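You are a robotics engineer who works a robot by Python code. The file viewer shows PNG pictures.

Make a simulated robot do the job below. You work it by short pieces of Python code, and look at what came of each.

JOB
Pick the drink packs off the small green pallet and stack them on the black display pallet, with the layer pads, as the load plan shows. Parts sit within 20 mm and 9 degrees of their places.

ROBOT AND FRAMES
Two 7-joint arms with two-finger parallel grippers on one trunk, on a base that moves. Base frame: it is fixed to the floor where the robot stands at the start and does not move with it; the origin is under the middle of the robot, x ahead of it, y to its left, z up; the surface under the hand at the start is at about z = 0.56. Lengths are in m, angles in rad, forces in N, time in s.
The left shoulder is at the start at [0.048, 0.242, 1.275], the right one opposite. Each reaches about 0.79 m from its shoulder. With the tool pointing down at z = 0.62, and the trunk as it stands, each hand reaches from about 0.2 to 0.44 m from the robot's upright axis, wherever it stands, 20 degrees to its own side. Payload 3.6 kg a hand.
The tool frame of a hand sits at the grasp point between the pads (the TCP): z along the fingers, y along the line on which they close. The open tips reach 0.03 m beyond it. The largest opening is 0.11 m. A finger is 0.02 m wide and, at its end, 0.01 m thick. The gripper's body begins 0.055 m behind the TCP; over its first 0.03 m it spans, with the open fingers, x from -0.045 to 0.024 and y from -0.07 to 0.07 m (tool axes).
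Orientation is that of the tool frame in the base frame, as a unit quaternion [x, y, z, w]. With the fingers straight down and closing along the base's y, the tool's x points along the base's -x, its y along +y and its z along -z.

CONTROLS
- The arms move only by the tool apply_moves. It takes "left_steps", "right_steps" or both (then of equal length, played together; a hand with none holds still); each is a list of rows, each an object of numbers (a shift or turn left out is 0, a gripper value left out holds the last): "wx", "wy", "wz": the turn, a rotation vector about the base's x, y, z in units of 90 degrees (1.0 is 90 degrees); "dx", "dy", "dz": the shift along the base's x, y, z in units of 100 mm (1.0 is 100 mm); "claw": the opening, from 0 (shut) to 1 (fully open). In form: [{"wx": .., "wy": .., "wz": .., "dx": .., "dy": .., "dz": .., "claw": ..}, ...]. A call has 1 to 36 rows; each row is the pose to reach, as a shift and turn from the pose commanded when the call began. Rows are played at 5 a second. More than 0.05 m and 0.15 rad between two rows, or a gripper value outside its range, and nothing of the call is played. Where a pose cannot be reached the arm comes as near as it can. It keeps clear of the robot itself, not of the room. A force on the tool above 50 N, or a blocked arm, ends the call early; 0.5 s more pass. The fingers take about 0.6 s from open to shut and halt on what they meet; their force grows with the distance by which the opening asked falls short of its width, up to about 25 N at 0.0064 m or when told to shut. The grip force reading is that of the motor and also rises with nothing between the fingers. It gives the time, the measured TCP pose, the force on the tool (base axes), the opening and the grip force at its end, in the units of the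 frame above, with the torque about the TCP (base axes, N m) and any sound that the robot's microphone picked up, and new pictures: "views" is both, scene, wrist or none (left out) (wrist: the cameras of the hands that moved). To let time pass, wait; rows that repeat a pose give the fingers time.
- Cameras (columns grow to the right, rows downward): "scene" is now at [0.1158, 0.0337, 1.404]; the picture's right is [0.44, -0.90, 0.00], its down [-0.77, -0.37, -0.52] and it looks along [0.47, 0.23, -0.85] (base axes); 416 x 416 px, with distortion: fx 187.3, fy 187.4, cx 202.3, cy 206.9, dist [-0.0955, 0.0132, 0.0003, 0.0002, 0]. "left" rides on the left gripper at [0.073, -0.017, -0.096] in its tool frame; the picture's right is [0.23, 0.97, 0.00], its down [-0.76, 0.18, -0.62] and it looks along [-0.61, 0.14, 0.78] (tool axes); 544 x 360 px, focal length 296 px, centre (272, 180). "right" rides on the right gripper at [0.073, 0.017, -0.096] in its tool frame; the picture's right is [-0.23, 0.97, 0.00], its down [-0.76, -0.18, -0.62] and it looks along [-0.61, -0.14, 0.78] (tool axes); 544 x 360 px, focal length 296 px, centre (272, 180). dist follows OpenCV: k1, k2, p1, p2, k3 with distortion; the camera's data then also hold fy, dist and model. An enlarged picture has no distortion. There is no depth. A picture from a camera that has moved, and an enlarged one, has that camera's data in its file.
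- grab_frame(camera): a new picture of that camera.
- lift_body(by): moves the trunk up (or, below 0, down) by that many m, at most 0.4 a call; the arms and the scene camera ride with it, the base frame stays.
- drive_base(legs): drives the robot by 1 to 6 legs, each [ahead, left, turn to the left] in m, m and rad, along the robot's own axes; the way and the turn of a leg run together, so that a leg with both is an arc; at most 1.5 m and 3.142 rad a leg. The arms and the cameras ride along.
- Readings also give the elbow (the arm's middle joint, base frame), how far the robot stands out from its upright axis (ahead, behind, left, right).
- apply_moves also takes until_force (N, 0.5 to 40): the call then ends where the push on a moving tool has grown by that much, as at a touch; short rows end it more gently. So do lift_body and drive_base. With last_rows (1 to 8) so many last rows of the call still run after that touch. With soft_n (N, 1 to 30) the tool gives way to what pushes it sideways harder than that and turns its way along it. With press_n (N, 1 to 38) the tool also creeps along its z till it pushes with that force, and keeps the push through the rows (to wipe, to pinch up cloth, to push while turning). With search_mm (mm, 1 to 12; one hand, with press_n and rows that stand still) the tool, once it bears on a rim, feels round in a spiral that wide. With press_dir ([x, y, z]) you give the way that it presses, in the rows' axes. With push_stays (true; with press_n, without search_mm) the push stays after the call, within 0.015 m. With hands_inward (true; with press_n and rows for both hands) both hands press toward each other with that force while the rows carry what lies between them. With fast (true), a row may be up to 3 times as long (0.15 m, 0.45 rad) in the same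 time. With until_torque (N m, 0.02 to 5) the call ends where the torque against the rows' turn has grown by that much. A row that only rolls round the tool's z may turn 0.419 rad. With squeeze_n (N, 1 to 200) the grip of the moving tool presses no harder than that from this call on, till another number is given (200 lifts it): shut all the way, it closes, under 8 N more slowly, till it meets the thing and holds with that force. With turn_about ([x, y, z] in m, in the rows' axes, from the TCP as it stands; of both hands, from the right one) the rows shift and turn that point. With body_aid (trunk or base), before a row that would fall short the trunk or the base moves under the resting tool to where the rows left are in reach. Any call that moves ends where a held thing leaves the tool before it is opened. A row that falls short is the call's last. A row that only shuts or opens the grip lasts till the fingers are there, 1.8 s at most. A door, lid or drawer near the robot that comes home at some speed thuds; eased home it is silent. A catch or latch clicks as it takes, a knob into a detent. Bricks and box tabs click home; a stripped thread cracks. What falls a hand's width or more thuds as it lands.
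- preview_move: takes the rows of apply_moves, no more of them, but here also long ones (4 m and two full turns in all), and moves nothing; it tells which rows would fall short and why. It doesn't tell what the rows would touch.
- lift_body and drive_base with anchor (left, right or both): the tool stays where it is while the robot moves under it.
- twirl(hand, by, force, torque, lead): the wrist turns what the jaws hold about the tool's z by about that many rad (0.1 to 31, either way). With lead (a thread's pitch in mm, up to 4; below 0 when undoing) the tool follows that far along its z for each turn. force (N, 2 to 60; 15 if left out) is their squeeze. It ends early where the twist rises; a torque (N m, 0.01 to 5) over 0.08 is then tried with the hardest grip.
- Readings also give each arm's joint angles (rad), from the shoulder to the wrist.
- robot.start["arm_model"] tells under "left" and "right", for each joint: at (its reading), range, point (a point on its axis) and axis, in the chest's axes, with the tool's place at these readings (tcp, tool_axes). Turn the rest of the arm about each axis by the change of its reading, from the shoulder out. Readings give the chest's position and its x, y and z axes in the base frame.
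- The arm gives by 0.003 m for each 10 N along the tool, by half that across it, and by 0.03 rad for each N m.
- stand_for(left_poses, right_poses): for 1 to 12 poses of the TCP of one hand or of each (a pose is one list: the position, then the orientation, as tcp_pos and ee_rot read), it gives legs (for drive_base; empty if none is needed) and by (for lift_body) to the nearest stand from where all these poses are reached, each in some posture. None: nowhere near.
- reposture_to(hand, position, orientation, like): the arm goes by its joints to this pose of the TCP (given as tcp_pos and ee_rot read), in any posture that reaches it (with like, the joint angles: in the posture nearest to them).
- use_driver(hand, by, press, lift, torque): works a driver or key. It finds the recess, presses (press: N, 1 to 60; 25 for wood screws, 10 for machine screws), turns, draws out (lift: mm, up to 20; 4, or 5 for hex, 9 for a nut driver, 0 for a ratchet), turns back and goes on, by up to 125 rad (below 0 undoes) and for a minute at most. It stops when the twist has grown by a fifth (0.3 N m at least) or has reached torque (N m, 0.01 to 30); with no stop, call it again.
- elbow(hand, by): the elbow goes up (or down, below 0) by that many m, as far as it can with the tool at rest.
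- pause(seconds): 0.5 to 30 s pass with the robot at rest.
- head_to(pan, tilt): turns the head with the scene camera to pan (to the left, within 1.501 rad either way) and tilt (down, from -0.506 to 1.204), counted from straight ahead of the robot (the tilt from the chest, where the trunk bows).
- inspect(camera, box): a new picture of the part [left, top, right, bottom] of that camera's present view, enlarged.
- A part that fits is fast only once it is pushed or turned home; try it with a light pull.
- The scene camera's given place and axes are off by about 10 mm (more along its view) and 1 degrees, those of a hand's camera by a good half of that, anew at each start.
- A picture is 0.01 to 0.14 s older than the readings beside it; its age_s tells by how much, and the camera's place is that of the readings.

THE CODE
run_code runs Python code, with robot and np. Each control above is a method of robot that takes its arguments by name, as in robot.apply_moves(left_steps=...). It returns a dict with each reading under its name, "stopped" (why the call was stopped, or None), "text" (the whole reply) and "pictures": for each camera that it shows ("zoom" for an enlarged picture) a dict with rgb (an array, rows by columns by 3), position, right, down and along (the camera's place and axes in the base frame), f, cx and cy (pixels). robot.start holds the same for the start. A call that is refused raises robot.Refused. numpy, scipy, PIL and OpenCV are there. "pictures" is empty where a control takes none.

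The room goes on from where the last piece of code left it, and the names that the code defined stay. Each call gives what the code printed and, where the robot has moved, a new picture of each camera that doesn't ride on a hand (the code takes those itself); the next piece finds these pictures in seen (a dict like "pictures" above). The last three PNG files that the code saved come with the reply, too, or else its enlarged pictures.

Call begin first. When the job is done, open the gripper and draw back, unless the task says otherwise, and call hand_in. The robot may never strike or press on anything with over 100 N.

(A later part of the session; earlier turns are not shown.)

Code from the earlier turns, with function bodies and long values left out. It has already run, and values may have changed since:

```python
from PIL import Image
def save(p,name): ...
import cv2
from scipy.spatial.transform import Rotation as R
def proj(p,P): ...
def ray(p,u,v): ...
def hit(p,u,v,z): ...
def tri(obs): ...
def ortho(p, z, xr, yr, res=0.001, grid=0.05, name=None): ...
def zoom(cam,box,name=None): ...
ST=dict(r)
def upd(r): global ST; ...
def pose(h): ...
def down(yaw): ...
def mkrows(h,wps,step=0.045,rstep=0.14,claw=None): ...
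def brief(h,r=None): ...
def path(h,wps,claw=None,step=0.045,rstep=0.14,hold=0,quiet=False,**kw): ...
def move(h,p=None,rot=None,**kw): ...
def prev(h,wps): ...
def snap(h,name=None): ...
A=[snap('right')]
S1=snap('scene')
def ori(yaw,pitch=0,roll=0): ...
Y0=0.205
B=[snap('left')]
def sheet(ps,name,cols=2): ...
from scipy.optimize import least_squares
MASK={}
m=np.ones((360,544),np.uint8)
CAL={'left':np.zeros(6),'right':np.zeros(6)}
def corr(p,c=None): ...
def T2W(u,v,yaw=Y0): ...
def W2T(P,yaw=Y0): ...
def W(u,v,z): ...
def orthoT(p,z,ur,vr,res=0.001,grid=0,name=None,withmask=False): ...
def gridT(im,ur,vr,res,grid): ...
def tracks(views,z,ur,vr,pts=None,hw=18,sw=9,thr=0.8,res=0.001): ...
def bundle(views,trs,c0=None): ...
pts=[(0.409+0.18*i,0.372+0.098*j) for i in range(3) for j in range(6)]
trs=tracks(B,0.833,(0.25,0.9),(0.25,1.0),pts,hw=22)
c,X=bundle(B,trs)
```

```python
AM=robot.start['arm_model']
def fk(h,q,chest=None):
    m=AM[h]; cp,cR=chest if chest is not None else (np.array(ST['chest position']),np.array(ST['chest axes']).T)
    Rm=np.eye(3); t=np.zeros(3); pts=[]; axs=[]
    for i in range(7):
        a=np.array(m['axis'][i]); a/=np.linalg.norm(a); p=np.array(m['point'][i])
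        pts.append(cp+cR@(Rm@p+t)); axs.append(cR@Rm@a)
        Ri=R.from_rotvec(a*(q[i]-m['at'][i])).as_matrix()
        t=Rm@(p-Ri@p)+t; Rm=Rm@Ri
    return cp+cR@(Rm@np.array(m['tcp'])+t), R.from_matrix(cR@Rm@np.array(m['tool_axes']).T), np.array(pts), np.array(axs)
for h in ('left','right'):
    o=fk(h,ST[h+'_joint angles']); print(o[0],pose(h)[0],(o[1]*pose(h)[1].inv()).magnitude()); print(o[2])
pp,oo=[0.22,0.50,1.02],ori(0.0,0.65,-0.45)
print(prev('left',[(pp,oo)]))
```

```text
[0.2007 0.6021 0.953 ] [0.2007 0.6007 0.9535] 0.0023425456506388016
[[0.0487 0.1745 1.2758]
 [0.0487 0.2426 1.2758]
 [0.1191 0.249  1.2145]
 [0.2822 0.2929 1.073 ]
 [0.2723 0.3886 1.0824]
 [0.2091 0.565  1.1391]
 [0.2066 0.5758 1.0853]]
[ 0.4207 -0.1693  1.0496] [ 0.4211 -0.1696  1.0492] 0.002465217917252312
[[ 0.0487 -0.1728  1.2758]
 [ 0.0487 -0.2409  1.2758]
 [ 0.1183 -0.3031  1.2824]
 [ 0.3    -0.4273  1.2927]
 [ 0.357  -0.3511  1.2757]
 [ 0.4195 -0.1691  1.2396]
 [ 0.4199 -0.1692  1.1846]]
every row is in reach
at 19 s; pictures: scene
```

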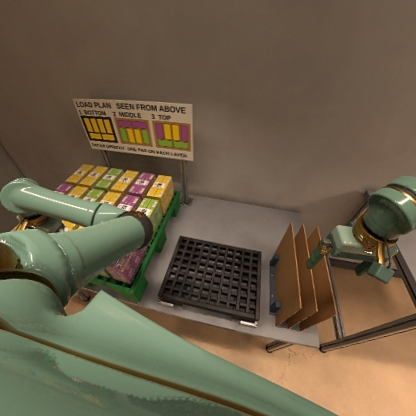

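```python
move('left',[0.2,0.6,1.03],ori(Y0),quiet=True)
move('left',pp,oo,hold=2); C1=snap('left','c1.png')
pp,oo=[0.10,0.50,1.02],ori(0.0,0.55,-0.6)
print(prev('left',[(pp,oo)]))
```

```text
left t=22 pos [0.2193 0.5011 1.0196] rpy [-25.7  37.5  -0.3] F [0.1, 0.3, -1.1] M [0.02, 0.02, 0.01] w 0.11 g 0.2 stop: None
every row is in reach
at 22 s; pictures: scene, c1.png
```

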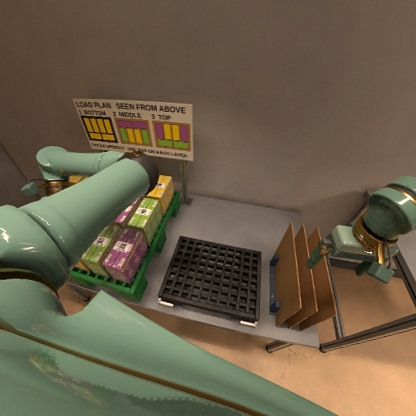

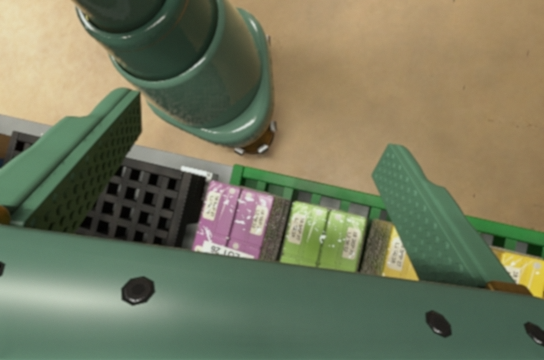

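```python
move('left',pp,oo,hold=2); C2=snap('left','c2.png')
def draw(p,polys,name=None,scale=1):
    q=corr(p); im=cv2.resize(p['rgb'],None,fx=scale,fy=scale,interpolation=cv2.INTER_CUBIC)
    for P,col in polys:
        uv=proj(q,np.array(P))*scale-0.5
        if np.abs(uv).max()<5000: cv2.polylines(im,[np.int32(np.round(uv*16))],False,col,1,cv2.LINE_AA,4)
    if name: Image.fromarray(im).save(name)
    return im
def circ(c,r,z): a=np.linspace(0,2*np.pi,60); return np.stack([c[0]+r*np.cos(a),c[1]+r*np.sin(a),np.full(60,z)],-1)
polys=[(circ((0,0),0.15,0.56),(255,0,0)),(circ((0,0),0.2,0.56),(255,255,0)),([(0.275,0.25,0.05),(0.275,-0.25,0.05),(-0.275,-0.25,0.05),(-0.275,0.25,0.05),(0.275,0.25,0.05)],(0,0,255)),([W(0.29,v,0.56) for v in np.linspace(-0.3,0.9,10)],(255,0,255))]
sheet([draw(C1,polys,scale=1.5),draw(C2,polys,scale=1.5)],'c1.png',cols=1)
```

```text
left t=23 pos [0.0989 0.498  1.0192] rpy [-34.4  31.5   0.6] F [1.7, 0.2, -0.2] M [0.02, -0.01, -0.01] w 0.11 g 0.0 stop: None
at 23 s; pictures: scene, c2.png, c1.png
```

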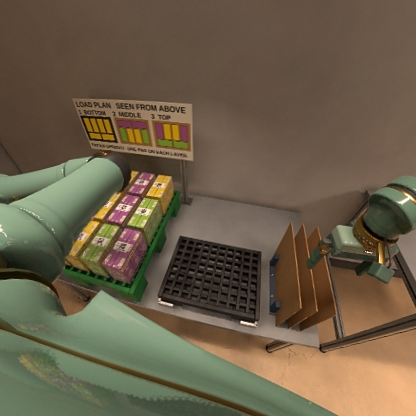

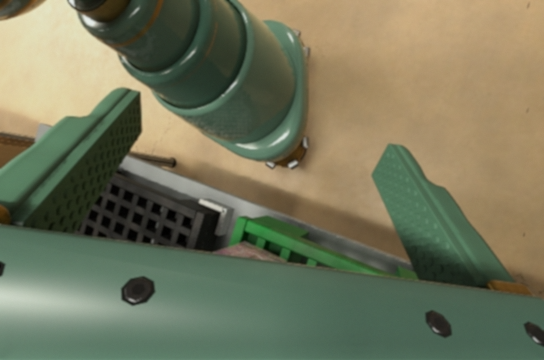

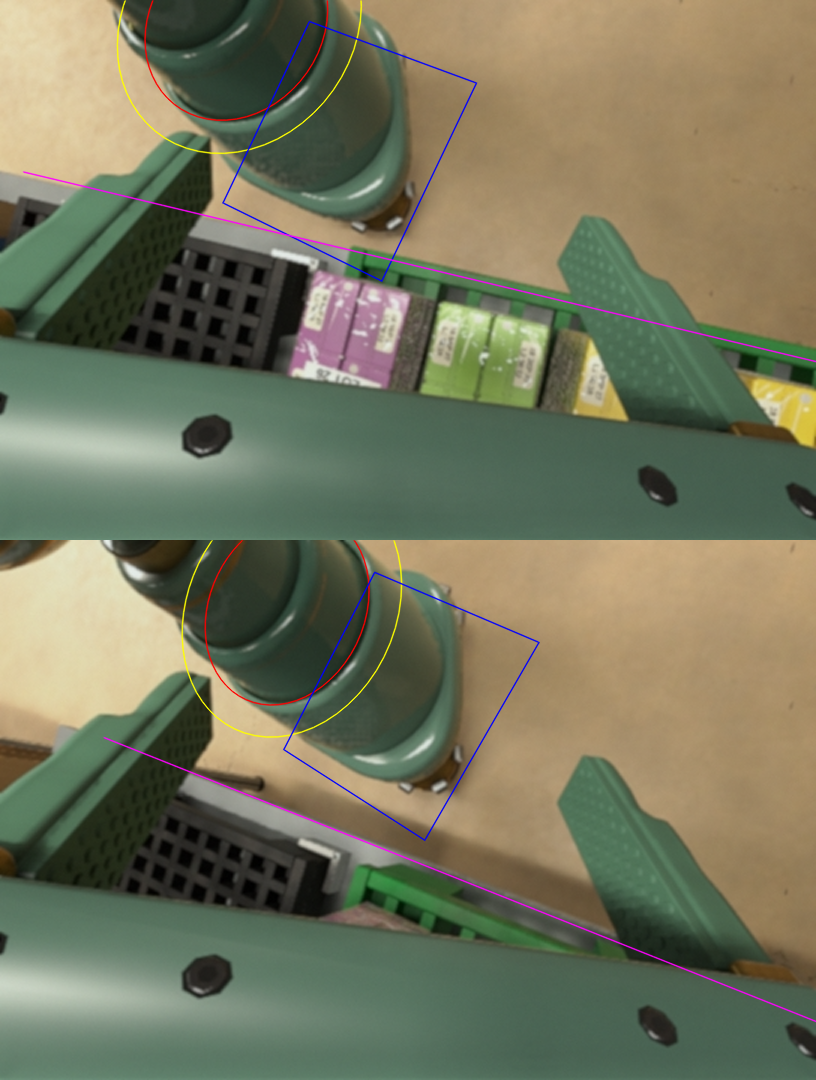

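```python
orthoT(B[4],0.827,(0.3,0.7),(0.3,0.95),res=0.0006,grid=0.05,name='o1.png')
orthoT(B[1],0.827,(0.3,0.7),(0.3,0.95),res=0.0006,grid=0.05,name='o2.png')
orthoT(S1,0.827,(0.3,0.95),(0.3,0.95),res=0.0008,grid=0.05,name='o3.png');
```

```text
at 23 s; pictures: o1.png, o2.png, o3.png
```

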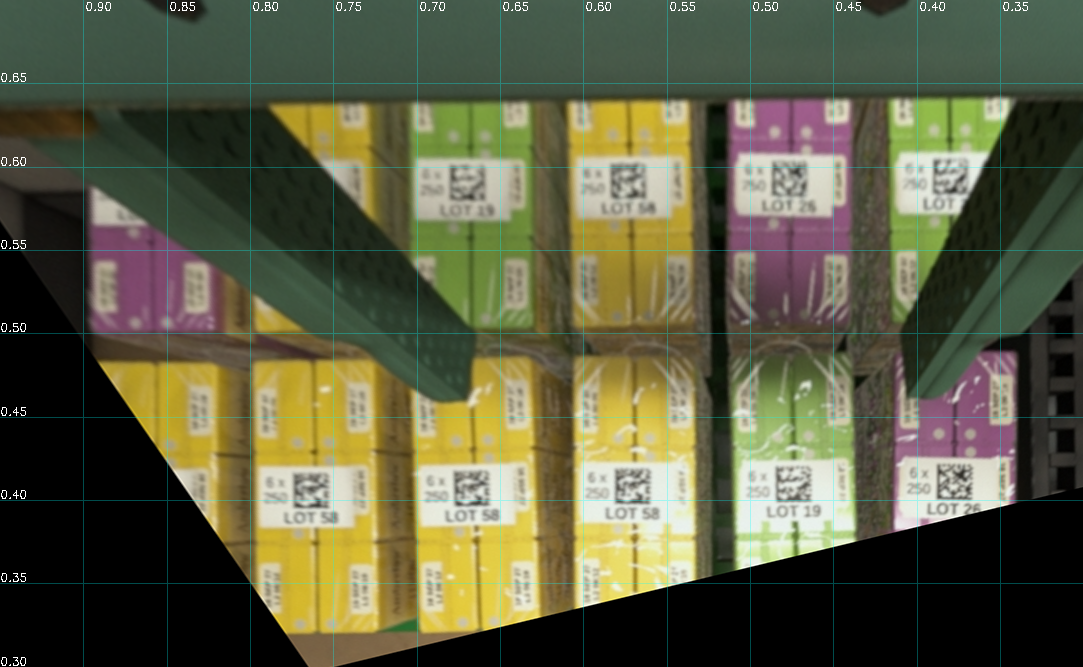

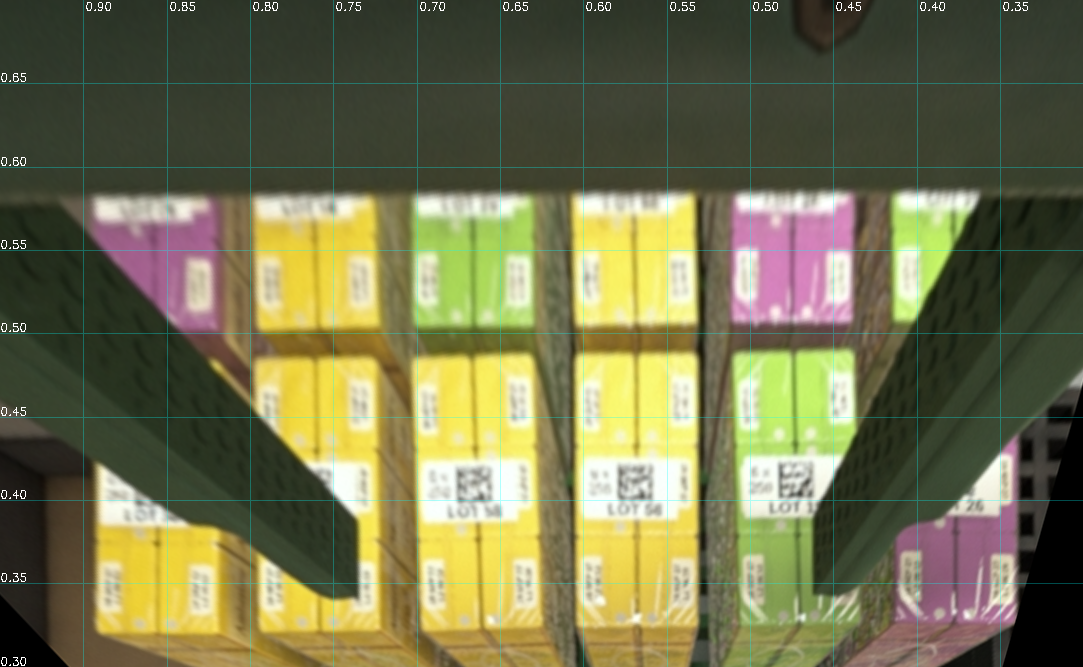

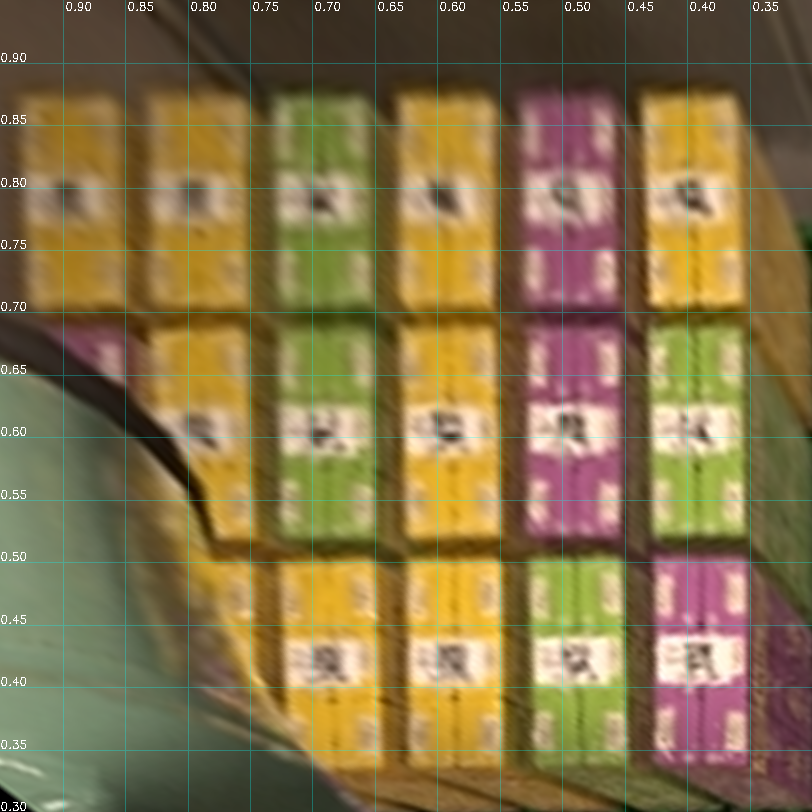

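```python
move('left',[0.2,0.55,1.08],ori(Y0),quiet=True)
RV=[([0.36,-0.15,1.05],ori(Y0,0.3)),([0.36,-0.28,1.03],ori(0.0,0.3,0.2)),([0.34,0.0,1.0],ori(-0.5,0.25)),([0.30,0.08,0.98],ori(0.5,0.2)),([0.36,0.1,0.92],ori(-0.2,0.3))]
print(robot.preview_move(right_steps=mkrows('right',RV,step=0.2,rstep=0.4))['text'])
```

```text
every row is in reach
at 25 s; pictures: scene
```

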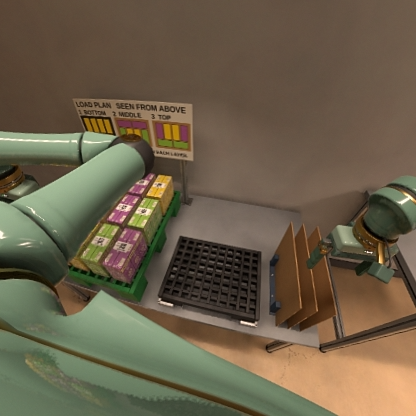

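```python
for p,o in RV:
    move('right',p,o,hold=2); A.append(snap('right'))
sheet(A[4:],'b.png')
```

```text
right t=26 pos [ 0.3596 -0.1512  1.0524] rpy [ 0.  17.2 11.7] F [0.5, 0.8, 0.3] M [0.0, 0.01, -0.03] w 0.1099 g 0.1 stop: None
right t=27 pos [ 0.3572 -0.2793  1.0319] rpy [11.4 17.2  0.3] F [0.4, -0.3, 0.0] M [-0.05, 0.01, 0.03] w 0.1099 g 0.0 stop: None
right t=29 pos [ 0.3432 -0.0016  0.9994] rpy [  0.1  14.1 -28.6] F [0.0, -0.3, -0.3] M [-0.01, 0.04, -0.01] w 0.1099 g 0.0 stop: None
right t=32 pos [0.2978 0.0807 0.9779] rpy [-0.  11.7 28.3] F [-0.3, -0.5, 0.4] M [0.0, -0.01, 0.0] w 0.1099 g 0.3 stop: None
right t=33 pos [0.3607 0.0989 0.9186] rpy [ -0.3  17.1 -11.5] F [0.2, 0.3, 0.6] M [0.01, 0.05, 0.0] w 0.1099 g 0.0 stop: None
at 33 s; pictures: scene, b.png
```

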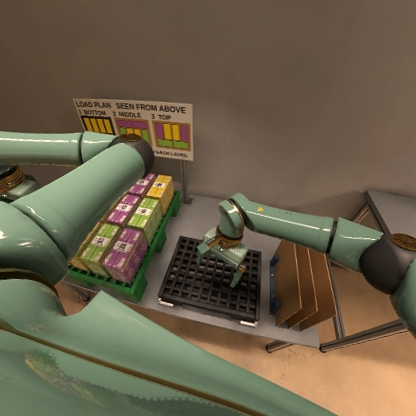

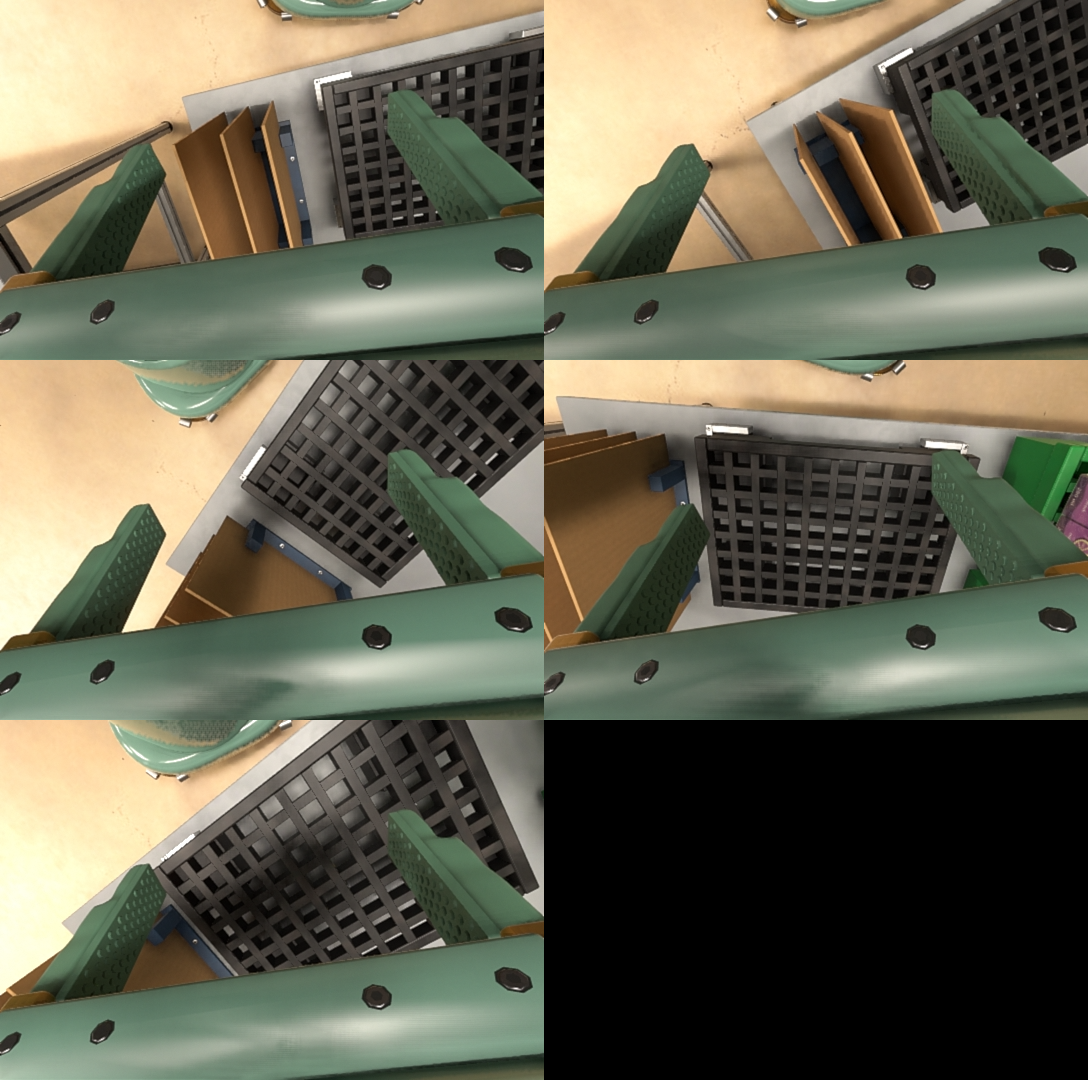

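```python
man={'tabNR':[(0,85,108),(4,183,96),(5,202,121),(6,166,205),(7,13,37),(8,62,203)],
'palNR':[(4,321,84),(5,353,66),(6,241,124),(7,151,77),(8,159,145)],
'palFR':[(0,276,210),(1,174,166),(2,251,143),(3,340,143),(5,407,212),(6,383,227),(7,170,244)],
'palFL':[(1,375,136),(2,472,108),(8,539,167)],
's1':[(0,212,142),(1,117,80),(2,193,51),(3,286,50),(4,292,158),(6,282,185),(7,139,143),(8,195,220)],
's2':[(0,234,177),(1,143,125),(2,211,101),(3,293,101),(4,301,200),(6,320,212)],
'p1far':[(2,203,242),(3,308,240)],'p2far':[(2,174,246),(3,277,244)],'p3far':[(2,141,249),(3,241,249)],
'p1near':[(4,263,127),(5,348,110),(6,187,231)],'p2near':[(4,221,135),(5,306,133)],'p3near':[(4,175,145),(5,257,162),(3,150,18)],
'p1nb':[(4,273,101),(5,296,99),(6,226,156),(7,121,73)]}
trs=[(tri([(A[i],u,v) for i,u,v in o])[0],o) for o in man.values()]
c,X=bundle(A,trs); CAL['right']=c.copy()
for k,x,(P,o) in zip(man,X,trs): print(k,W2T(x),[np.round(proj(corr(A[i]),x)-[u,v],1).tolist() for i,u,v in o])
orthoT(A[7],X[1][2],(0.25,0.7),(-0.25,0.3),res=0.0006,grid=0.05,name='o1.png');
orthoT(A[0],X[1][2],(0.25,0.7),(-0.25,0.3),res=0.0006,grid=0.05,name='o2.png');
```

```text
rms0 1.14 rms 1.11 n 53
cal [-0.0065  0.0013  0.002  -0.0028  0.0099 -0.0032] sd [0.0012 0.0012 0.0009 0.0018 0.0021 0.0015]
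tabNR [ 0.2961 -0.4313  0.5584] [[-0.3, 0.4], [-0.7, 0.8], [0.6, 0.8], [0.1, -1.0], [0.5, -0.6], [-0.5, -0.3]]
palNR [ 0.3258 -0.1615  0.6504] [[1.4, 0.6], [-1.0, -0.3], [0.6, 0.1], [2.8, -2.2], [-6.8, 4.0]]
palFR [ 0.6218 -0.1606  0.6584] [[-0.1, -0.2], [0.4, -0.2], [-0.5, 0.4], [-0.5, 0.1], [3.2, -0.1], [-3.0, -0.1], [0.4, 0.5]]
palFL [0.6189 0.2322 0.6648] [[-0.1, 0.0], [-0.3, -0.2], [0.3, -0.0]]
s1 [ 0.462  -0.2364  0.5713] [[-0.5, -0.2], [1.7, -0.4], [-0.2, -0.2], [-0.3, 0.3], [1.2, -0.4], [0.2, 0.3], [0.4, 0.1], [-0.5, 1.0]]
s2 [ 0.5623 -0.2367  0.5682] [[0.7, -1.4], [-1.0, -0.4], [-1.2, 0.7], [-0.3, 0.0], [0.8, 0.1], [0.4, -0.1]]
p1far [ 0.6862 -0.2442  0.8294] [[0.0, -0.7], [-0.0, 0.7]]
p2far [ 0.69   -0.2953  0.8267] [[0.0, -0.6], [-0.0, 0.6]]
p3far [ 0.6963 -0.3579  0.8206] [[-0.0, 0.5], [0.0, -0.5]]
p1near [ 0.3421 -0.2483  0.8309] [[0.2, -0.5], [0.1, 1.6], [-0.2, -0.1]]
p2near [ 0.3416 -0.2985  0.8294] [[0.0, -0.3], [0.1, 0.2]]
p3near [ 0.3435 -0.3597  0.8229] [[-0.6, 0.3], [-0.1, -2.2], [0.3, 0.2]]
p1nb [ 0.3406 -0.2532  0.5686] [[-0.2, -0.6], [-0.2, -0.4], [1.4, -0.1], [-0.3, 0.7]]
at 33 s; pictures: o1.png, o2.png
```

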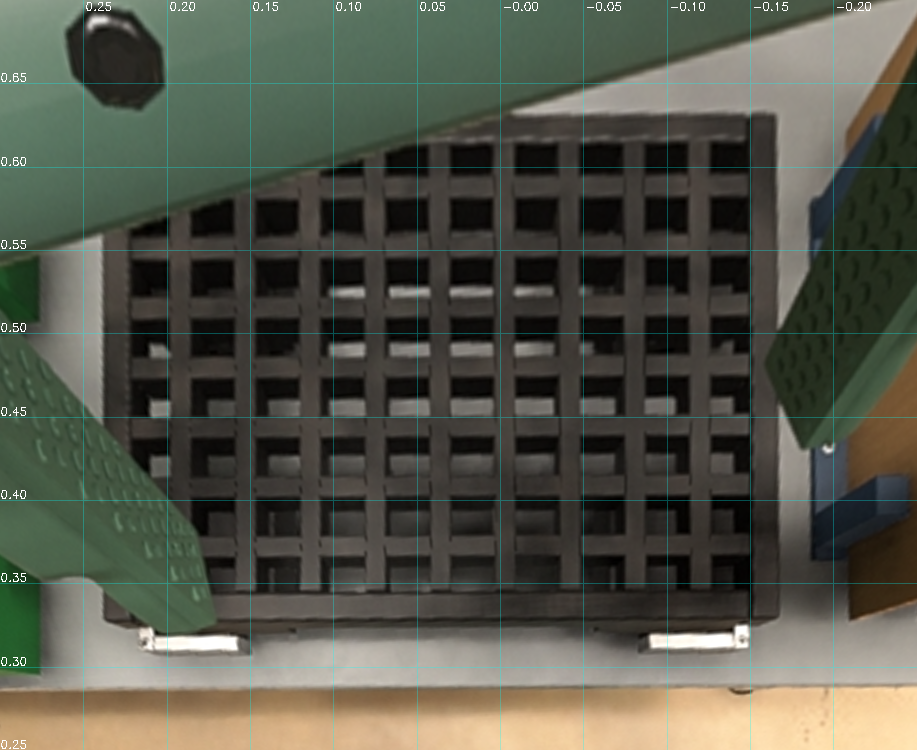

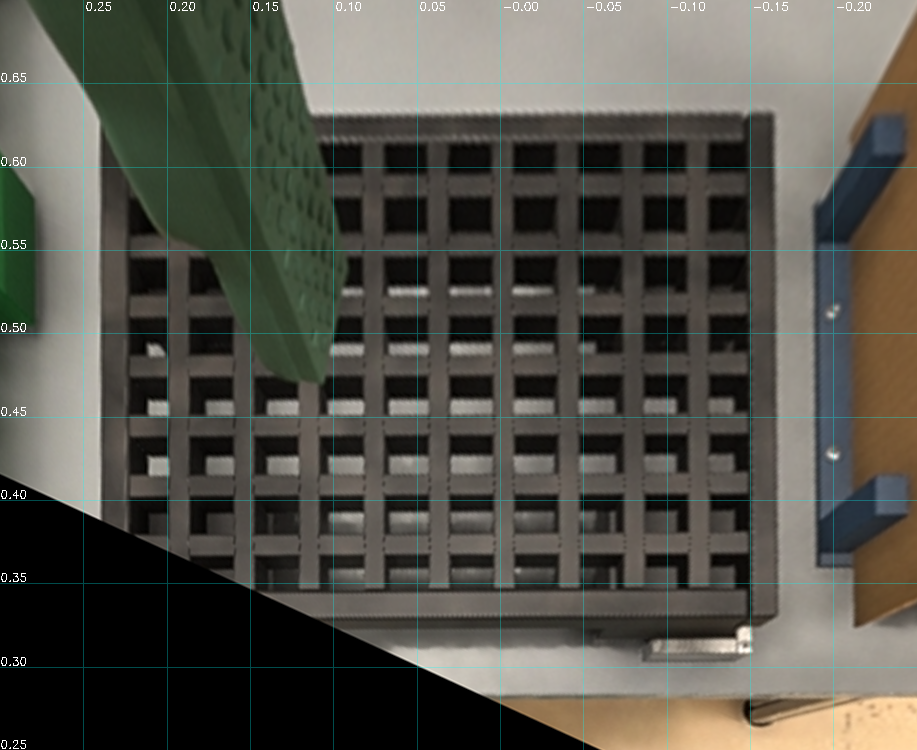

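```python
PC=np.array([0.478,0.0367])
wps=[([0.36,0.05,1.08],ori(-0.3)),([0.3,-0.3,1.1],ori(-0.7)),([0.10,-0.46,1.1],ori(-1.5))]
print(robot.preview_move(right_steps=mkrows('right',wps))['text'])
def chest_at(u,v,hd,z):
    Rz=R.from_euler('z',Y0+hd); cR=(Rz*R.from_euler('y',0.0793)).as_matrix()
    return W(u,v,0)+Rz.apply([0.0325,0,z]),cR
def ik(h,p,rot,chest,q0,wq=0.02):
    lo,hi=np.array(AM[h]['range']).T
    def f(q):
        o=fk(h,q,chest); return np.concatenate([(o[0]-p)*10,(o[1]*rot.inv()).as_rotvec()*3,wq*(q-q0)])
    s=least_squares(f,np.clip(q0,lo+0.051,hi-0.051),bounds=(lo+0.05,hi-0.05),max_nfev=60)
    o=fk(h,s.x,chest); return s.x,np.linalg.norm(o[0]-p),(o[1]*rot.inv()).magnitude(),o[2]
q0=np.array(ST['left_joint angles']); print(q0)
for nm,(u,v,z,yaw),(bu,bv,hd,cz) in [('near',(0.405,0.666,0.82,0),(0.03,0.3,-0.5,1.2)),('mid',(0.585,0.76,0.82,0),(0.03,0.5,-0.5,1.2)),('mid hi',(0.585,0.76,1.02,0),(0.03,0.5,-0.5,1.2)),('far',(0.766,0.86,0.82,0),(0.04,0.62,-0.7,1.1)),('far',(0.766,0.86,0.82,0),(0.04,0.66,-0.9,1.15)),
   ('dst',(0.52,-0.1,0.82,0),(0.03,-0.1,-0.5,1.2)),('dst',(0.52,-0.1,1.02,0),(0.03,-0.1,-0.5,1.2)),('dstX+',(0.39,-0.05,0.82,np.pi/2),(0.03,-0.1,-0.5,1.2)),('dstX-',(0.39,-0.05,0.82,-np.pi/2),(0.03,-0.1,-0.5,1.2))]:
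    q,e,er,pts=ik('left',W(u,v,z),ori(Y0+yaw),chest_at(bu,bv,hd,cz),q0); print(nm,q.round(2),'%.4f %.3f'%(e,er),'elbow',W2T(pts[3]))
```

```text
right hand would fall short: row 13, 14, 15, 16, 17, 18 (row 13: joint 4 at its end (1 is at the shoulder); short by 0.012 m and 0.035 rad; the last pose is in reach with the trunk moved by -0.1 m; with body_aid the robot looks for a place from which the rows are in reach)
[1.471 0.115 1.484 2.121 0.899 2.185 0.354]
near [ 1.01 -0.06  1.89  2.15  1.61  2.04  0.79] 0.0000 0.000 elbow [0.4101 0.3767 1.0035]
mid [ 1.09 -0.2   1.55  1.69  1.53  1.87  1.55] 0.0000 0.000 elbow [0.4078 0.5323 1.0333]
mid hi [ 1.36 -0.16  1.25  1.88  0.81  2.47  1.03] 0.0000 0.000 elbow [0.446  0.5233 1.1181]
far [1.29 0.34 1.42 1.08 1.33 2.01 1.8 ] 0.0001 0.000 elbow [0.5249 0.6998 1.003 ]
far [1.16 0.45 1.6  1.18 1.43 1.91 1.78] 0.0001 0.000 elbow [0.5357 0.685  1.0229]
dst [ 1.79 -0.35  2.52  1.6   1.15  0.93  2.3 ] 0.0537 0.113 elbow [ 0.41   -0.1366  1.2182]
dst [ 2.36 -0.35  2.52  1.83  0.65  1.21  2.36] 0.0658 0.138 elbow [ 0.3605 -0.1096  1.3747]
dstX+ [ 1.79 -0.35  2.52  2.21  1.69  1.13  2.95] 0.0872 0.182 elbow [ 0.41   -0.1366  1.218 ]
dstX- [ 1.79 -0.35  2.52  2.2   1.68  1.12 -0.17] 0.0872 0.181 elbow [ 0.41   -0.1366  1.2185]
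at 33 s; pictures: scene
```

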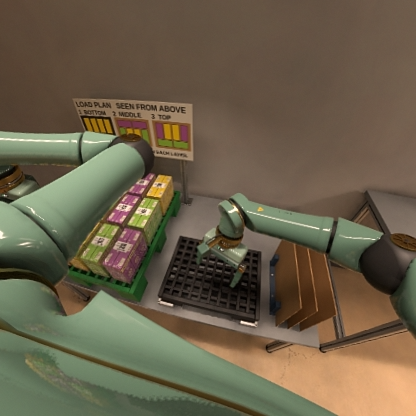

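```python
wps=[([0.36,0.05,1.08],ori(-0.3)),([0.33,-0.3,1.1],ori(-0.7)),([0.16,-0.52,1.1],ori(-1.5))]
print(robot.preview_move(right_steps=mkrows('right',wps))['text'])
def rv(a,th):
    K=np.array([[0,-a[2],a[1]],[a[2],0,-a[0]],[-a[1],a[0],0]]); return np.eye(3)+np.sin(th)*K+(1-np.cos(th))*K@K
AX={h:[np.array(a)/np.linalg.norm(a) for a in AM[h]['axis']] for h in AM}
def fk2(h,q,chest):
    m=AM[h]; cp,cR=chest; Rm=cR.copy(); t=cp.copy(); pts=[]; axs=[]
    for i in range(7):
        a=AX[h][i]; p=np.array(m['point'][i]); pts.append(Rm@p+t); axs.append(Rm@a)
        Ri=rv(a,q[i]-m['at'][i]); t=Rm@(p-Ri@p)+t; Rm=Rm@Ri
    return Rm@np.array(m['tcp'])+t, Rm@np.array(m['tool_axes']).T, np.array(pts), np.array(axs)
def ik(h,p,rot,chest,q0,n=60,center=0.05):
    lo,hi=np.array(AM[h]['range']).T; mid=(lo+hi)/2; half=(hi-lo)/2; q=np.array(q0,float); Rt=rot.as_matrix()
    for it in range(n):
        x,Rm,pts,axs=fk2(h,q,chest)
        e=np.concatenate([p-x,0.3*R.from_matrix(Rt@Rm.T).as_rotvec()])
        J=np.vstack([np.cross(axs,x-pts).T,0.3*axs.T]); Jp=J.T@np.linalg.inv(J@J.T+1e-4*np.eye(6))
        g=-((q-mid)/half)**5*center*(it<n-8)*4
        dq=Jp@e+(np.eye(7)-Jp@J)@g; dq*=min(1,0.3/np.abs(dq).max()); q=np.clip(q+dq,lo+0.03,hi-0.03)
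    x,Rm,pts,axs=fk2(h,q,chest)
    return q,np.linalg.norm(p-x),R.from_matrix(Rt@Rm.T).magnitude(),pts
tests=[('near',(0.405,0.666,0.82,0),(0.03,0.55,-0.4,1.2)),('near hi',(0.405,0.666,1.02,0),(0.03,0.55,-0.4,1.2)),('mid',(0.585,0.76,0.82,0),(0.03,0.65,-0.4,1.2)),('far',(0.766,0.86,0.82,0),(0.04,0.66,-0.8,1.12)),
   ('dst',(0.52,-0.1,0.82,0),(0.03,-0.1,-0.4,1.2)),('dst hi',(0.52,-0.1,1.02,0),(0.03,-0.1,-0.4,1.2)),('dstX+',(0.39,-0.05,0.82,np.pi/2),(0.03,-0.1,-0.4,1.2)),('dstX-',(0.39,-0.05,0.82,-np.pi/2),(0.03,-0.1,-0.4,1.2))]
for seed in ([1.5,0.7,-1.7,1.9,-2.1,1.7,0],[1.5,0.7,-1.7,1.9,1.0,-1.7,0]):
  print(seed)
  for nm,(u,v,z,yaw),(bu,bv,hd,cz) in tests:
    best=None
    for q7 in (-2,0,2):
        s=np.array(seed,float); s[6]=q7
        o=ik('left',W(u,v,z),ori(Y0+yaw),chest_at(bu,bv,hd,cz),s)
        if best is None or o[1]+o[2]<best[1]+best[2]-1e-3: best=o
    q,e,er,pts=best; print(' ',nm,q.round(2),'%.4f %.3f'%(e,er),'elbow',W2T(pts[3]))
```

```text
every row is in reach
[1.5, 0.7, -1.7, 1.9, -2.1, 1.7, 0]
  near [ 1.26  1.07 -1.88  2.25 -2.56  1.44 -1.84] 0.0000 0.000 elbow [0.4184 0.9312 1.1256]
  near hi [ 1.84  1.2  -1.73  2.48 -2.1   1.85 -2.04] 0.0016 0.005 elbow [0.4093 0.9553 1.2208]
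  mid [ 1.44  0.9  -1.89  1.58 -2.08  1.29 -2.36] 0.0000 0.000 elbow [0.4531 0.9794 1.1452]
  far [ 1.35  1.47 -1.61  1.17 -1.89  1.48 -2.97] 0.0000 0.108 elbow [0.5105 0.963  1.0993]
  dst [ 1.47  0.65 -1.94  1.68 -2.16  1.32 -2.  ] 0.0000 0.000 elbow [0.4753 0.1544 1.1408]
  dst hi [ 1.9   0.74 -1.86  1.87 -1.94  1.69 -2.16] 0.0000 0.000 elbow [0.47   0.182  1.2529]
  dstX+ [ 1.35  0.82 -1.95  2.2  -2.54  1.46 -0.08] 0.0000 0.000 elbow [0.4551 0.21   1.1194]
  dstX- [ 1.78  0.57 -2.48  2.19 -2.31  0.98 -2.81] 0.0000 0.000 elbow [0.4831 0.1358 1.2116]
[1.5, 0.7, -1.7, 1.9, 1.0, -1.7, 0]
  near [ 0.82  1.08 -1.37  2.25  1.44 -1.67  2.09] 0.0000 0.000 elbow [0.3847 0.947  1.0767]
  near hi [ 1.85  1.19 -1.74  2.48  2.21 -1.85  2.27] 0.0016 0.005 elbow [0.4093 0.9552 1.2216]
  mid [ 1.03  0.9  -1.29  1.58  1.68 -1.63  1.55] 0.0000 0.000 elbow [0.4263 0.9916 1.0805]
  far [ 1.01  1.46 -1.21  1.17  2.07 -1.53  0.94] 0.0000 0.000 elbow [0.5083 0.9649 1.0898]
  dst [ 1.09  0.68 -1.41  1.68  1.64 -1.71  1.92] 0.0000 0.000 elbow [0.4457 0.1744 1.0646]
  dst hi [ 1.79  0.76 -1.71  1.87  2.22 -1.81  2.07] 0.0000 0.000 elbow [0.4726 0.185  1.2286]
  dstX+ [ 1.04  0.86 -1.59  2.2   1.48 -1.71 -2.41] 0.0000 0.000 elbow [0.4267 0.2308 1.0696]
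  dstX- [ 0.96  0.86 -1.5   2.19  1.49 -1.77  0.73] 0.0000 0.000 elbow [0.418  0.2343 1.0569]
at 33 s; pictures: scene
```

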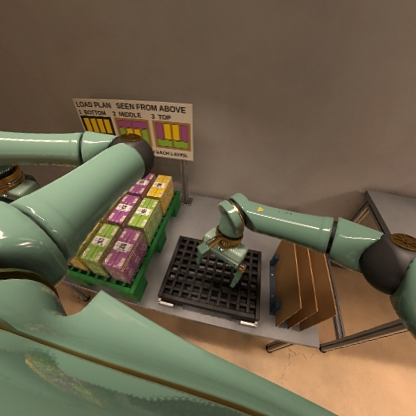

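```python
path('right',wps)
def base():
    x,y,h=ST['robot x, y, heading']; t=W2T(np.array([x,y])); return np.array([t[0],t[1],h-Y0])
def drive(u,v,hd,quiet=False,**kw):
    x,y,h=ST['robot x, y, heading']; tgt=W(u,v,0)[:2]; d=tgt-[x,y]
    a_=d[0]*np.cos(h)+d[1]*np.sin(h); l_=-d[0]*np.sin(h)+d[1]*np.cos(h); dh=hd+Y0-h
    legs=[]
    if np.hypot(a_,l_)>0.003: legs.append([float(a_),float(l_),0.0])
    if abs(dh)>0.015: legs.append([0.0,0.0,float(dh)])
    if not legs: return
    r=upd(robot.drive_base(legs=legs,**kw))
    if not quiet or r['stopped']: print('base',base(),'t=%.0f'%r['clock'],'stop:',r['stopped'],'out',r['stands out'])
    return r
def lift(zc,**kw):
    by=zc-ST['chest position'][2]
    if abs(by)<0.01: return
    r=upd(robot.lift_body(by=float(by),**kw)); print('chest',ST['chest position'],ST['chest axes'][0],'stop:',r['stopped']); return r
drive(-0.2,0.1,-0.2)
lift(1.38)
ch=(np.array(ST['chest position']),np.array(ST['chest axes']).T)
pt=W(0.22,0.35,1.18)
q,e,er,pts=ik('left',pt,ori(Y0),ch,[1.5,0.7,-1.5,1.9,1.7,-1.7,1.8]); print(q,e,er,pose('left')[0],pt)
r=upd(robot.reposture_to(hand='left',position=pt.tolist(),orientation=ori(Y0).as_quat().tolist(),like=q.tolist())); print(r['text'])
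```

```text
right t=38 pos [ 0.1583 -0.5183  1.102 ] rpy [  0.5   0.1 -86. ] F [0.3, 0.3, -0.7] M [-0.01, -0.01, -0.02] w 0.1099 g 0.0 stop: None
base [-0.1981  0.097  -0.199 ] t=40 stop: None out [0.422, 0.32, 0.621, 0.578]
chest [-0.2, 0.0557, 1.3817] [0.9995, 0.0014, -0.03] stop: None
[ 1.521   1.2813 -1.5206  2.1497  2.1469 -1.8975  1.6806] 3.9350319887992495e-16 3.7355665391996e-16 [-0.0098  0.6056  1.1837] [0.1441 0.3875 1.18  ]
Traceback (most recent call last):
  File "code26", line 24, in <module>
    r=upd(robot.reposture_to(hand='left',position=pt.tolist(),orientation=ori(Y0).as_quat().tolist(),like=q.tolist())); print(r['text'])
          ~~~~~~~~~~~~~~~~~~^^^^^^^^^^^^^^^^^^^^^^^^^^^^^^^^^^^^^^^^^^^^^^^^^^^^^^^^^^^^^^^^^^^^^^^^^^^^^^^^^^^^^^^^^
Refused: it found no way there; nothing moved
at 41 s; pictures: scene
```

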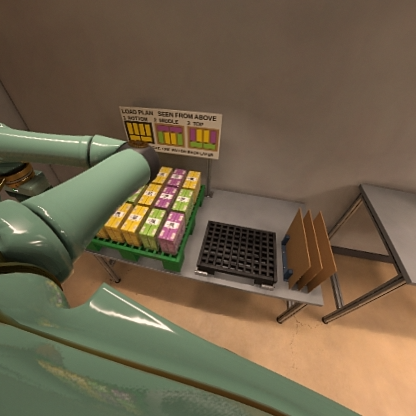

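```python
def chest(): return (np.array(ST['chest position']),np.array(ST['chest axes']).T)
qa=np.array(ST['left_joint angles']); qm=np.array([1.0,0.7,0,1.2,1.5,0.1,1.0]); qb=q.copy(); print(qa)
QS=[qa+(qm-qa)*t for t in (0.25,0.5,0.75,1)]+[qm+(qb-qm)*t for t in (0.25,0.5,0.75,1)]
for qq in QS:
    x,Rm,pts,_=fk2('left',qq,chest()); print(qq.round(2),'tcp',W2T(x),'wrist',W2T(pts[5]),'elbow',W2T(pts[3]))
```

```text
[1.375 0.089 1.459 2.087 0.894 2.25  0.386]
[1.28 0.24 1.09 1.87 1.05 1.71 0.54] tcp [0.1056 0.7269 1.3244] wrist [0.1641 0.6082 1.4608] elbow [0.1836 0.3677 1.3011]
[1.19 0.39 0.73 1.64 1.2  1.18 0.69] tcp [0.1773 0.7626 1.5197] wrist [0.2332 0.5811 1.5131] elbow [0.1715 0.409  1.2888]
[1.09 0.55 0.36 1.42 1.35 0.64 0.85] tcp [0.3407 0.6738 1.6343] wrist [0.3116 0.5394 1.5033] elbow [0.1545 0.4466 1.2786]
[1.  0.7 0.  1.2 1.5 0.1 1. ] tcp [0.5166 0.5462 1.549 ] wrist [0.374  0.5182 1.4266] elbow [0.133  0.4814 1.2707]
[ 1.13  0.85 -0.38  1.44  1.66 -0.4   1.17] tcp [0.4936 0.347  1.561 ] wrist [0.3482 0.4433 1.4856] elbow [0.1289 0.5081 1.3081]
[ 1.26  0.99 -0.76  1.67  1.82 -0.9   1.34] tcp [0.4305 0.2379 1.4376] wrist [0.314  0.3816 1.481 ] elbow [0.1142 0.5353 1.3388]
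[ 1.39  1.14 -1.14  1.91  1.99 -1.4   1.51] tcp [0.3359 0.2557 1.2815] wrist [0.2734 0.351  1.4335] elbow [0.0897 0.5627 1.361 ]
[ 1.52  1.28 -1.52  2.15  2.15 -1.9   1.68] tcp [0.22 0.35 1.18] wrist [0.2199 0.35   1.37  ] elbow [0.0564 0.5888 1.3737]
at 41 s; pictures: none, as the robot has not moved
```

```python
def goq(h,qq):
    x,Rm,pts,_=fk2(h,qq,chest())
    r=upd(robot.reposture_to(hand=h,position=x.tolist(),orientation=R.from_matrix(Rm).as_quat().tolist(),like=[float(a) for a in qq]))
    print(r[h+'_joint angles'],r['stopped'],'t=%.0f'%r['clock'])
for qq in QS: goq('left',qq)
brief('left')
```

```text
[1.492, 0.155, 1.225, 1.866, 0.995, 1.417, 0.675] None t=43
[1.649, 0.072, 1.201, 1.644, 0.527, 0.538, 1.292] None t=44
[-0.571, 1.92, 0.682, 1.422, 2.051, 1.892, 1.0] None t=52
[-0.735, 2.372, 0.101, 1.204, 2.253, 1.346, 1.557] None t=53
[-0.531, 2.48, 0.098, 1.445, 1.742, 1.044, 1.681] None t=54
[1.567, 1.103, -1.23, 1.682, 1.955, -0.637, 1.22] None t=59
[1.346, 1.127, -1.101, 1.908, 1.972, -1.407, 1.504] None t=60
[1.487, 1.285, -1.475, 2.155, 2.155, -1.918, 1.693] None t=62
left t=62 pos [0.1433 0.3876 1.1889] rpy [-0.1 -0.3 11.8] F [-0.1, 0.0, -0.4] M [-0.03, 0.02, -0.02] w 0.11 g 0.2 stop: None
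at 62 s; pictures: scene
```

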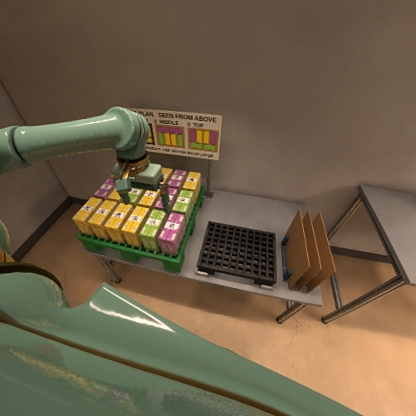

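```python
drive(-0.10,0.45,-0.4)
lift(1.24)
print(ST['text'])
CV=[(W(0.36,0.57,0.98),ori(Y0)),(W(0.40,0.57,0.90),ori(Y0,0.15)),(W(0.44,0.64,0.92),ori(Y0-0.8,0.2)),(W(0.46,0.66,0.92),ori(Y0-1.57,0.2)),(W(0.44,0.50,0.92),ori(Y0+0.7,0.2)),(W(0.40,0.60,0.95),ori(Y0,0.4)),(W(0.33,0.60,0.90),ori(Y0,-0.1))]
print(robot.preview_move(left_steps=mkrows('left',CV,step=0.2,rstep=0.4))['text'])
```

```text
base [-0.0932  0.4397 -0.416 ] t=65 stop: None out [0.408, 0.319, 0.6, 0.575]
chest [-0.1488, 0.4059, 1.2419] [0.9728, -0.2077, -0.1026] stop: None
clock: 67.7
left_tcp_pos: [0.2312, 0.6654, 1.0414]
left_ee_rot: [0.003, 1.0, -0.001, 0.001]
left_force: [-0.2, 0.8, -0.1]
left_moment: [-0.03, 0.0, 0.02]
left_gripper_width: 0.11
left_grip_force: 0.1
left_joint angles: [1.367, 1.344, -1.262, 2.258, 2.171, -1.979, 1.759]
left_elbow: [0.0773, 0.9128, 1.2206]
right_tcp_pos: [-0.1387, -0.1261, 1.058]
right_ee_rot: [0.754, 0.657, 0.0, 0.0]
right_force: [0.1, 0.4, 0.7]
right_moment: [-0.01, 0.01, 0.01]
right_gripper_width: 0.1099
right_grip_force: 0.0
right_joint angles: [0.649, 2.463, -1.218, 2.314, -1.44, 0.946, -2.047]
right_elbow: [-0.3307, -0.0232, 1.4365]
trunk travel left (down, up): [-0.353, 0.41]
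robot x, y, heading: [-0.1809, 0.4115, -0.211]
stands out: [0.407, 0.319, 0.607, 0.576]
chest position: [-0.1488, 0.4059, 1.2419]
chest axes: [[0.9728, -0.2077, -0.1026], [0.2088, 0.978, 0.0003], [0.1003, -0.0217, 0.9947]]
head pan, tilt: [0.449, 0.799]
every row is in reach
at 68 s; pictures: scene
```

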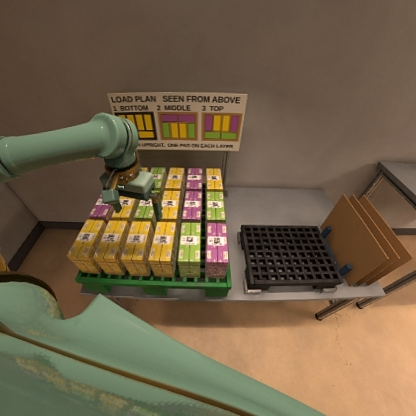

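```python
D=[]
for p,o in CV:
    move('left',p,o,hold=3,quiet=True); D.append(snap('left'))
brief('left'); print(ST['left_joint angles'])
sheet(D,'b.png')
pts=[(0.405+0.18*i+du,0.378+0.096*j+dv) for i in range(2) for j in range(6) for du,dv in ((0,0),(0.05,0),(-0.05,0))]
trs=tracks(D,0.827,(0.25,0.75),(0.25,1.0),pts,hw=18,thr=0.85)
print([len(t[1]) for t in trs])
c,X=bundle(D,trs,CAL['left']); print(W2T(X))
```

```text
left t=82 pos [0.2004 0.6559 0.8997] rpy [ 0.1 -5.7 11.7] F [-0.3, 0.0, -0.4] M [-0.01, 0.0, 0.02] w 0.11 g 0.0 stop: None
[0.988, 1.297, -1.405, 2.295, 1.459, -1.569, 1.944]
[]
Traceback (most recent call last):
  File "code30", line 10, in <module>
    c,X=bundle(D,trs,CAL['left']); print(W2T(X))
        ~~~~~~^^^^^^^^^^^^^^^^^^^
  File "code14", line 69, in bundle
    s=least_squares(f,x0,loss='soft_l1',f_scale=0.5,x_scale=0.001)
  File "code14", line 67, in f
    return np.concatenate([np.concatenate(e),x[:3]/0.005*0.3,x[3:6]/0.01*0.3])
                           ~~~~~~~~~~~~~~^^^
ValueError: need at least one array to concatenate
at 82 s; pictures: scene, b.png
```

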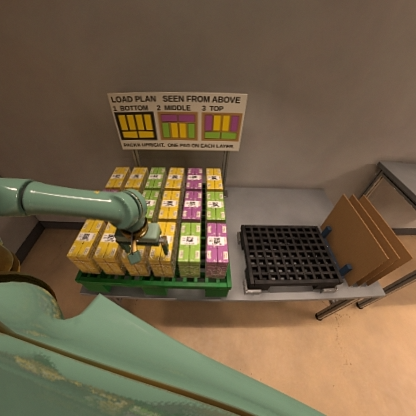

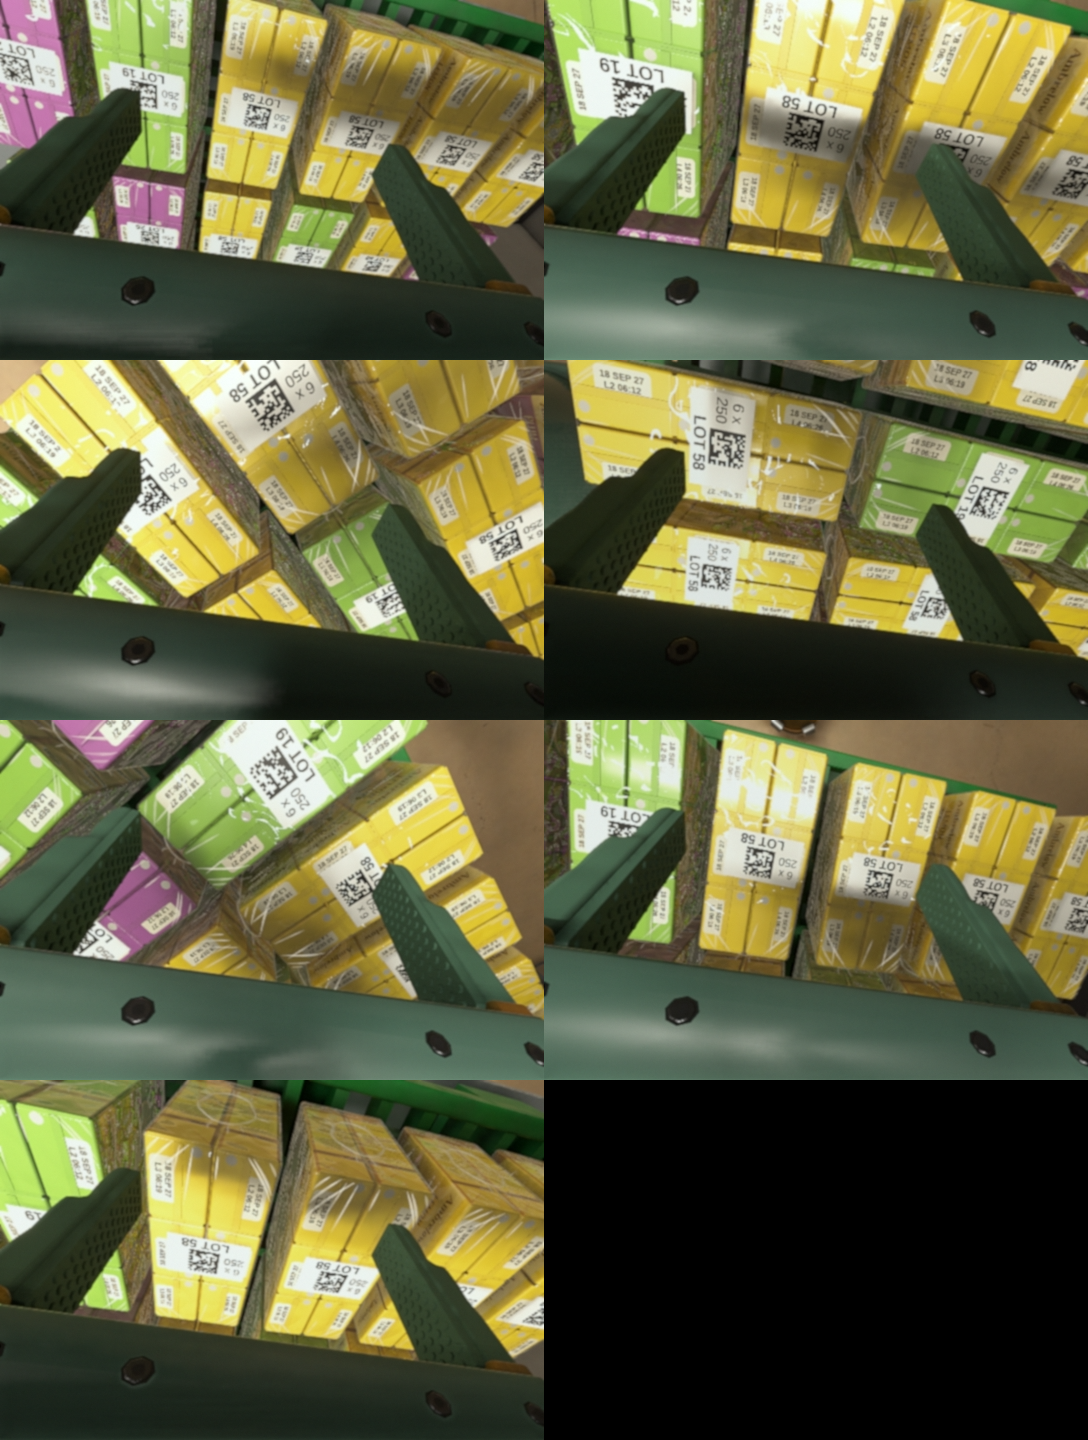

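```python
print(CAL)
sheet([orthoT(p,0.827,(0.3,0.65),(0.4,0.8),res=0.001,grid=0.05) for p in D],'b.png',cols=3)
```

```text
{'left': array([-0.0041,  0.0005,  0.0091, -0.0092,  0.0081, -0.0049]), 'right': array([-0.0065,  0.0013,  0.002 , -0.0028,  0.0099, -0.0032])}
at 82 s; pictures: b.png
```

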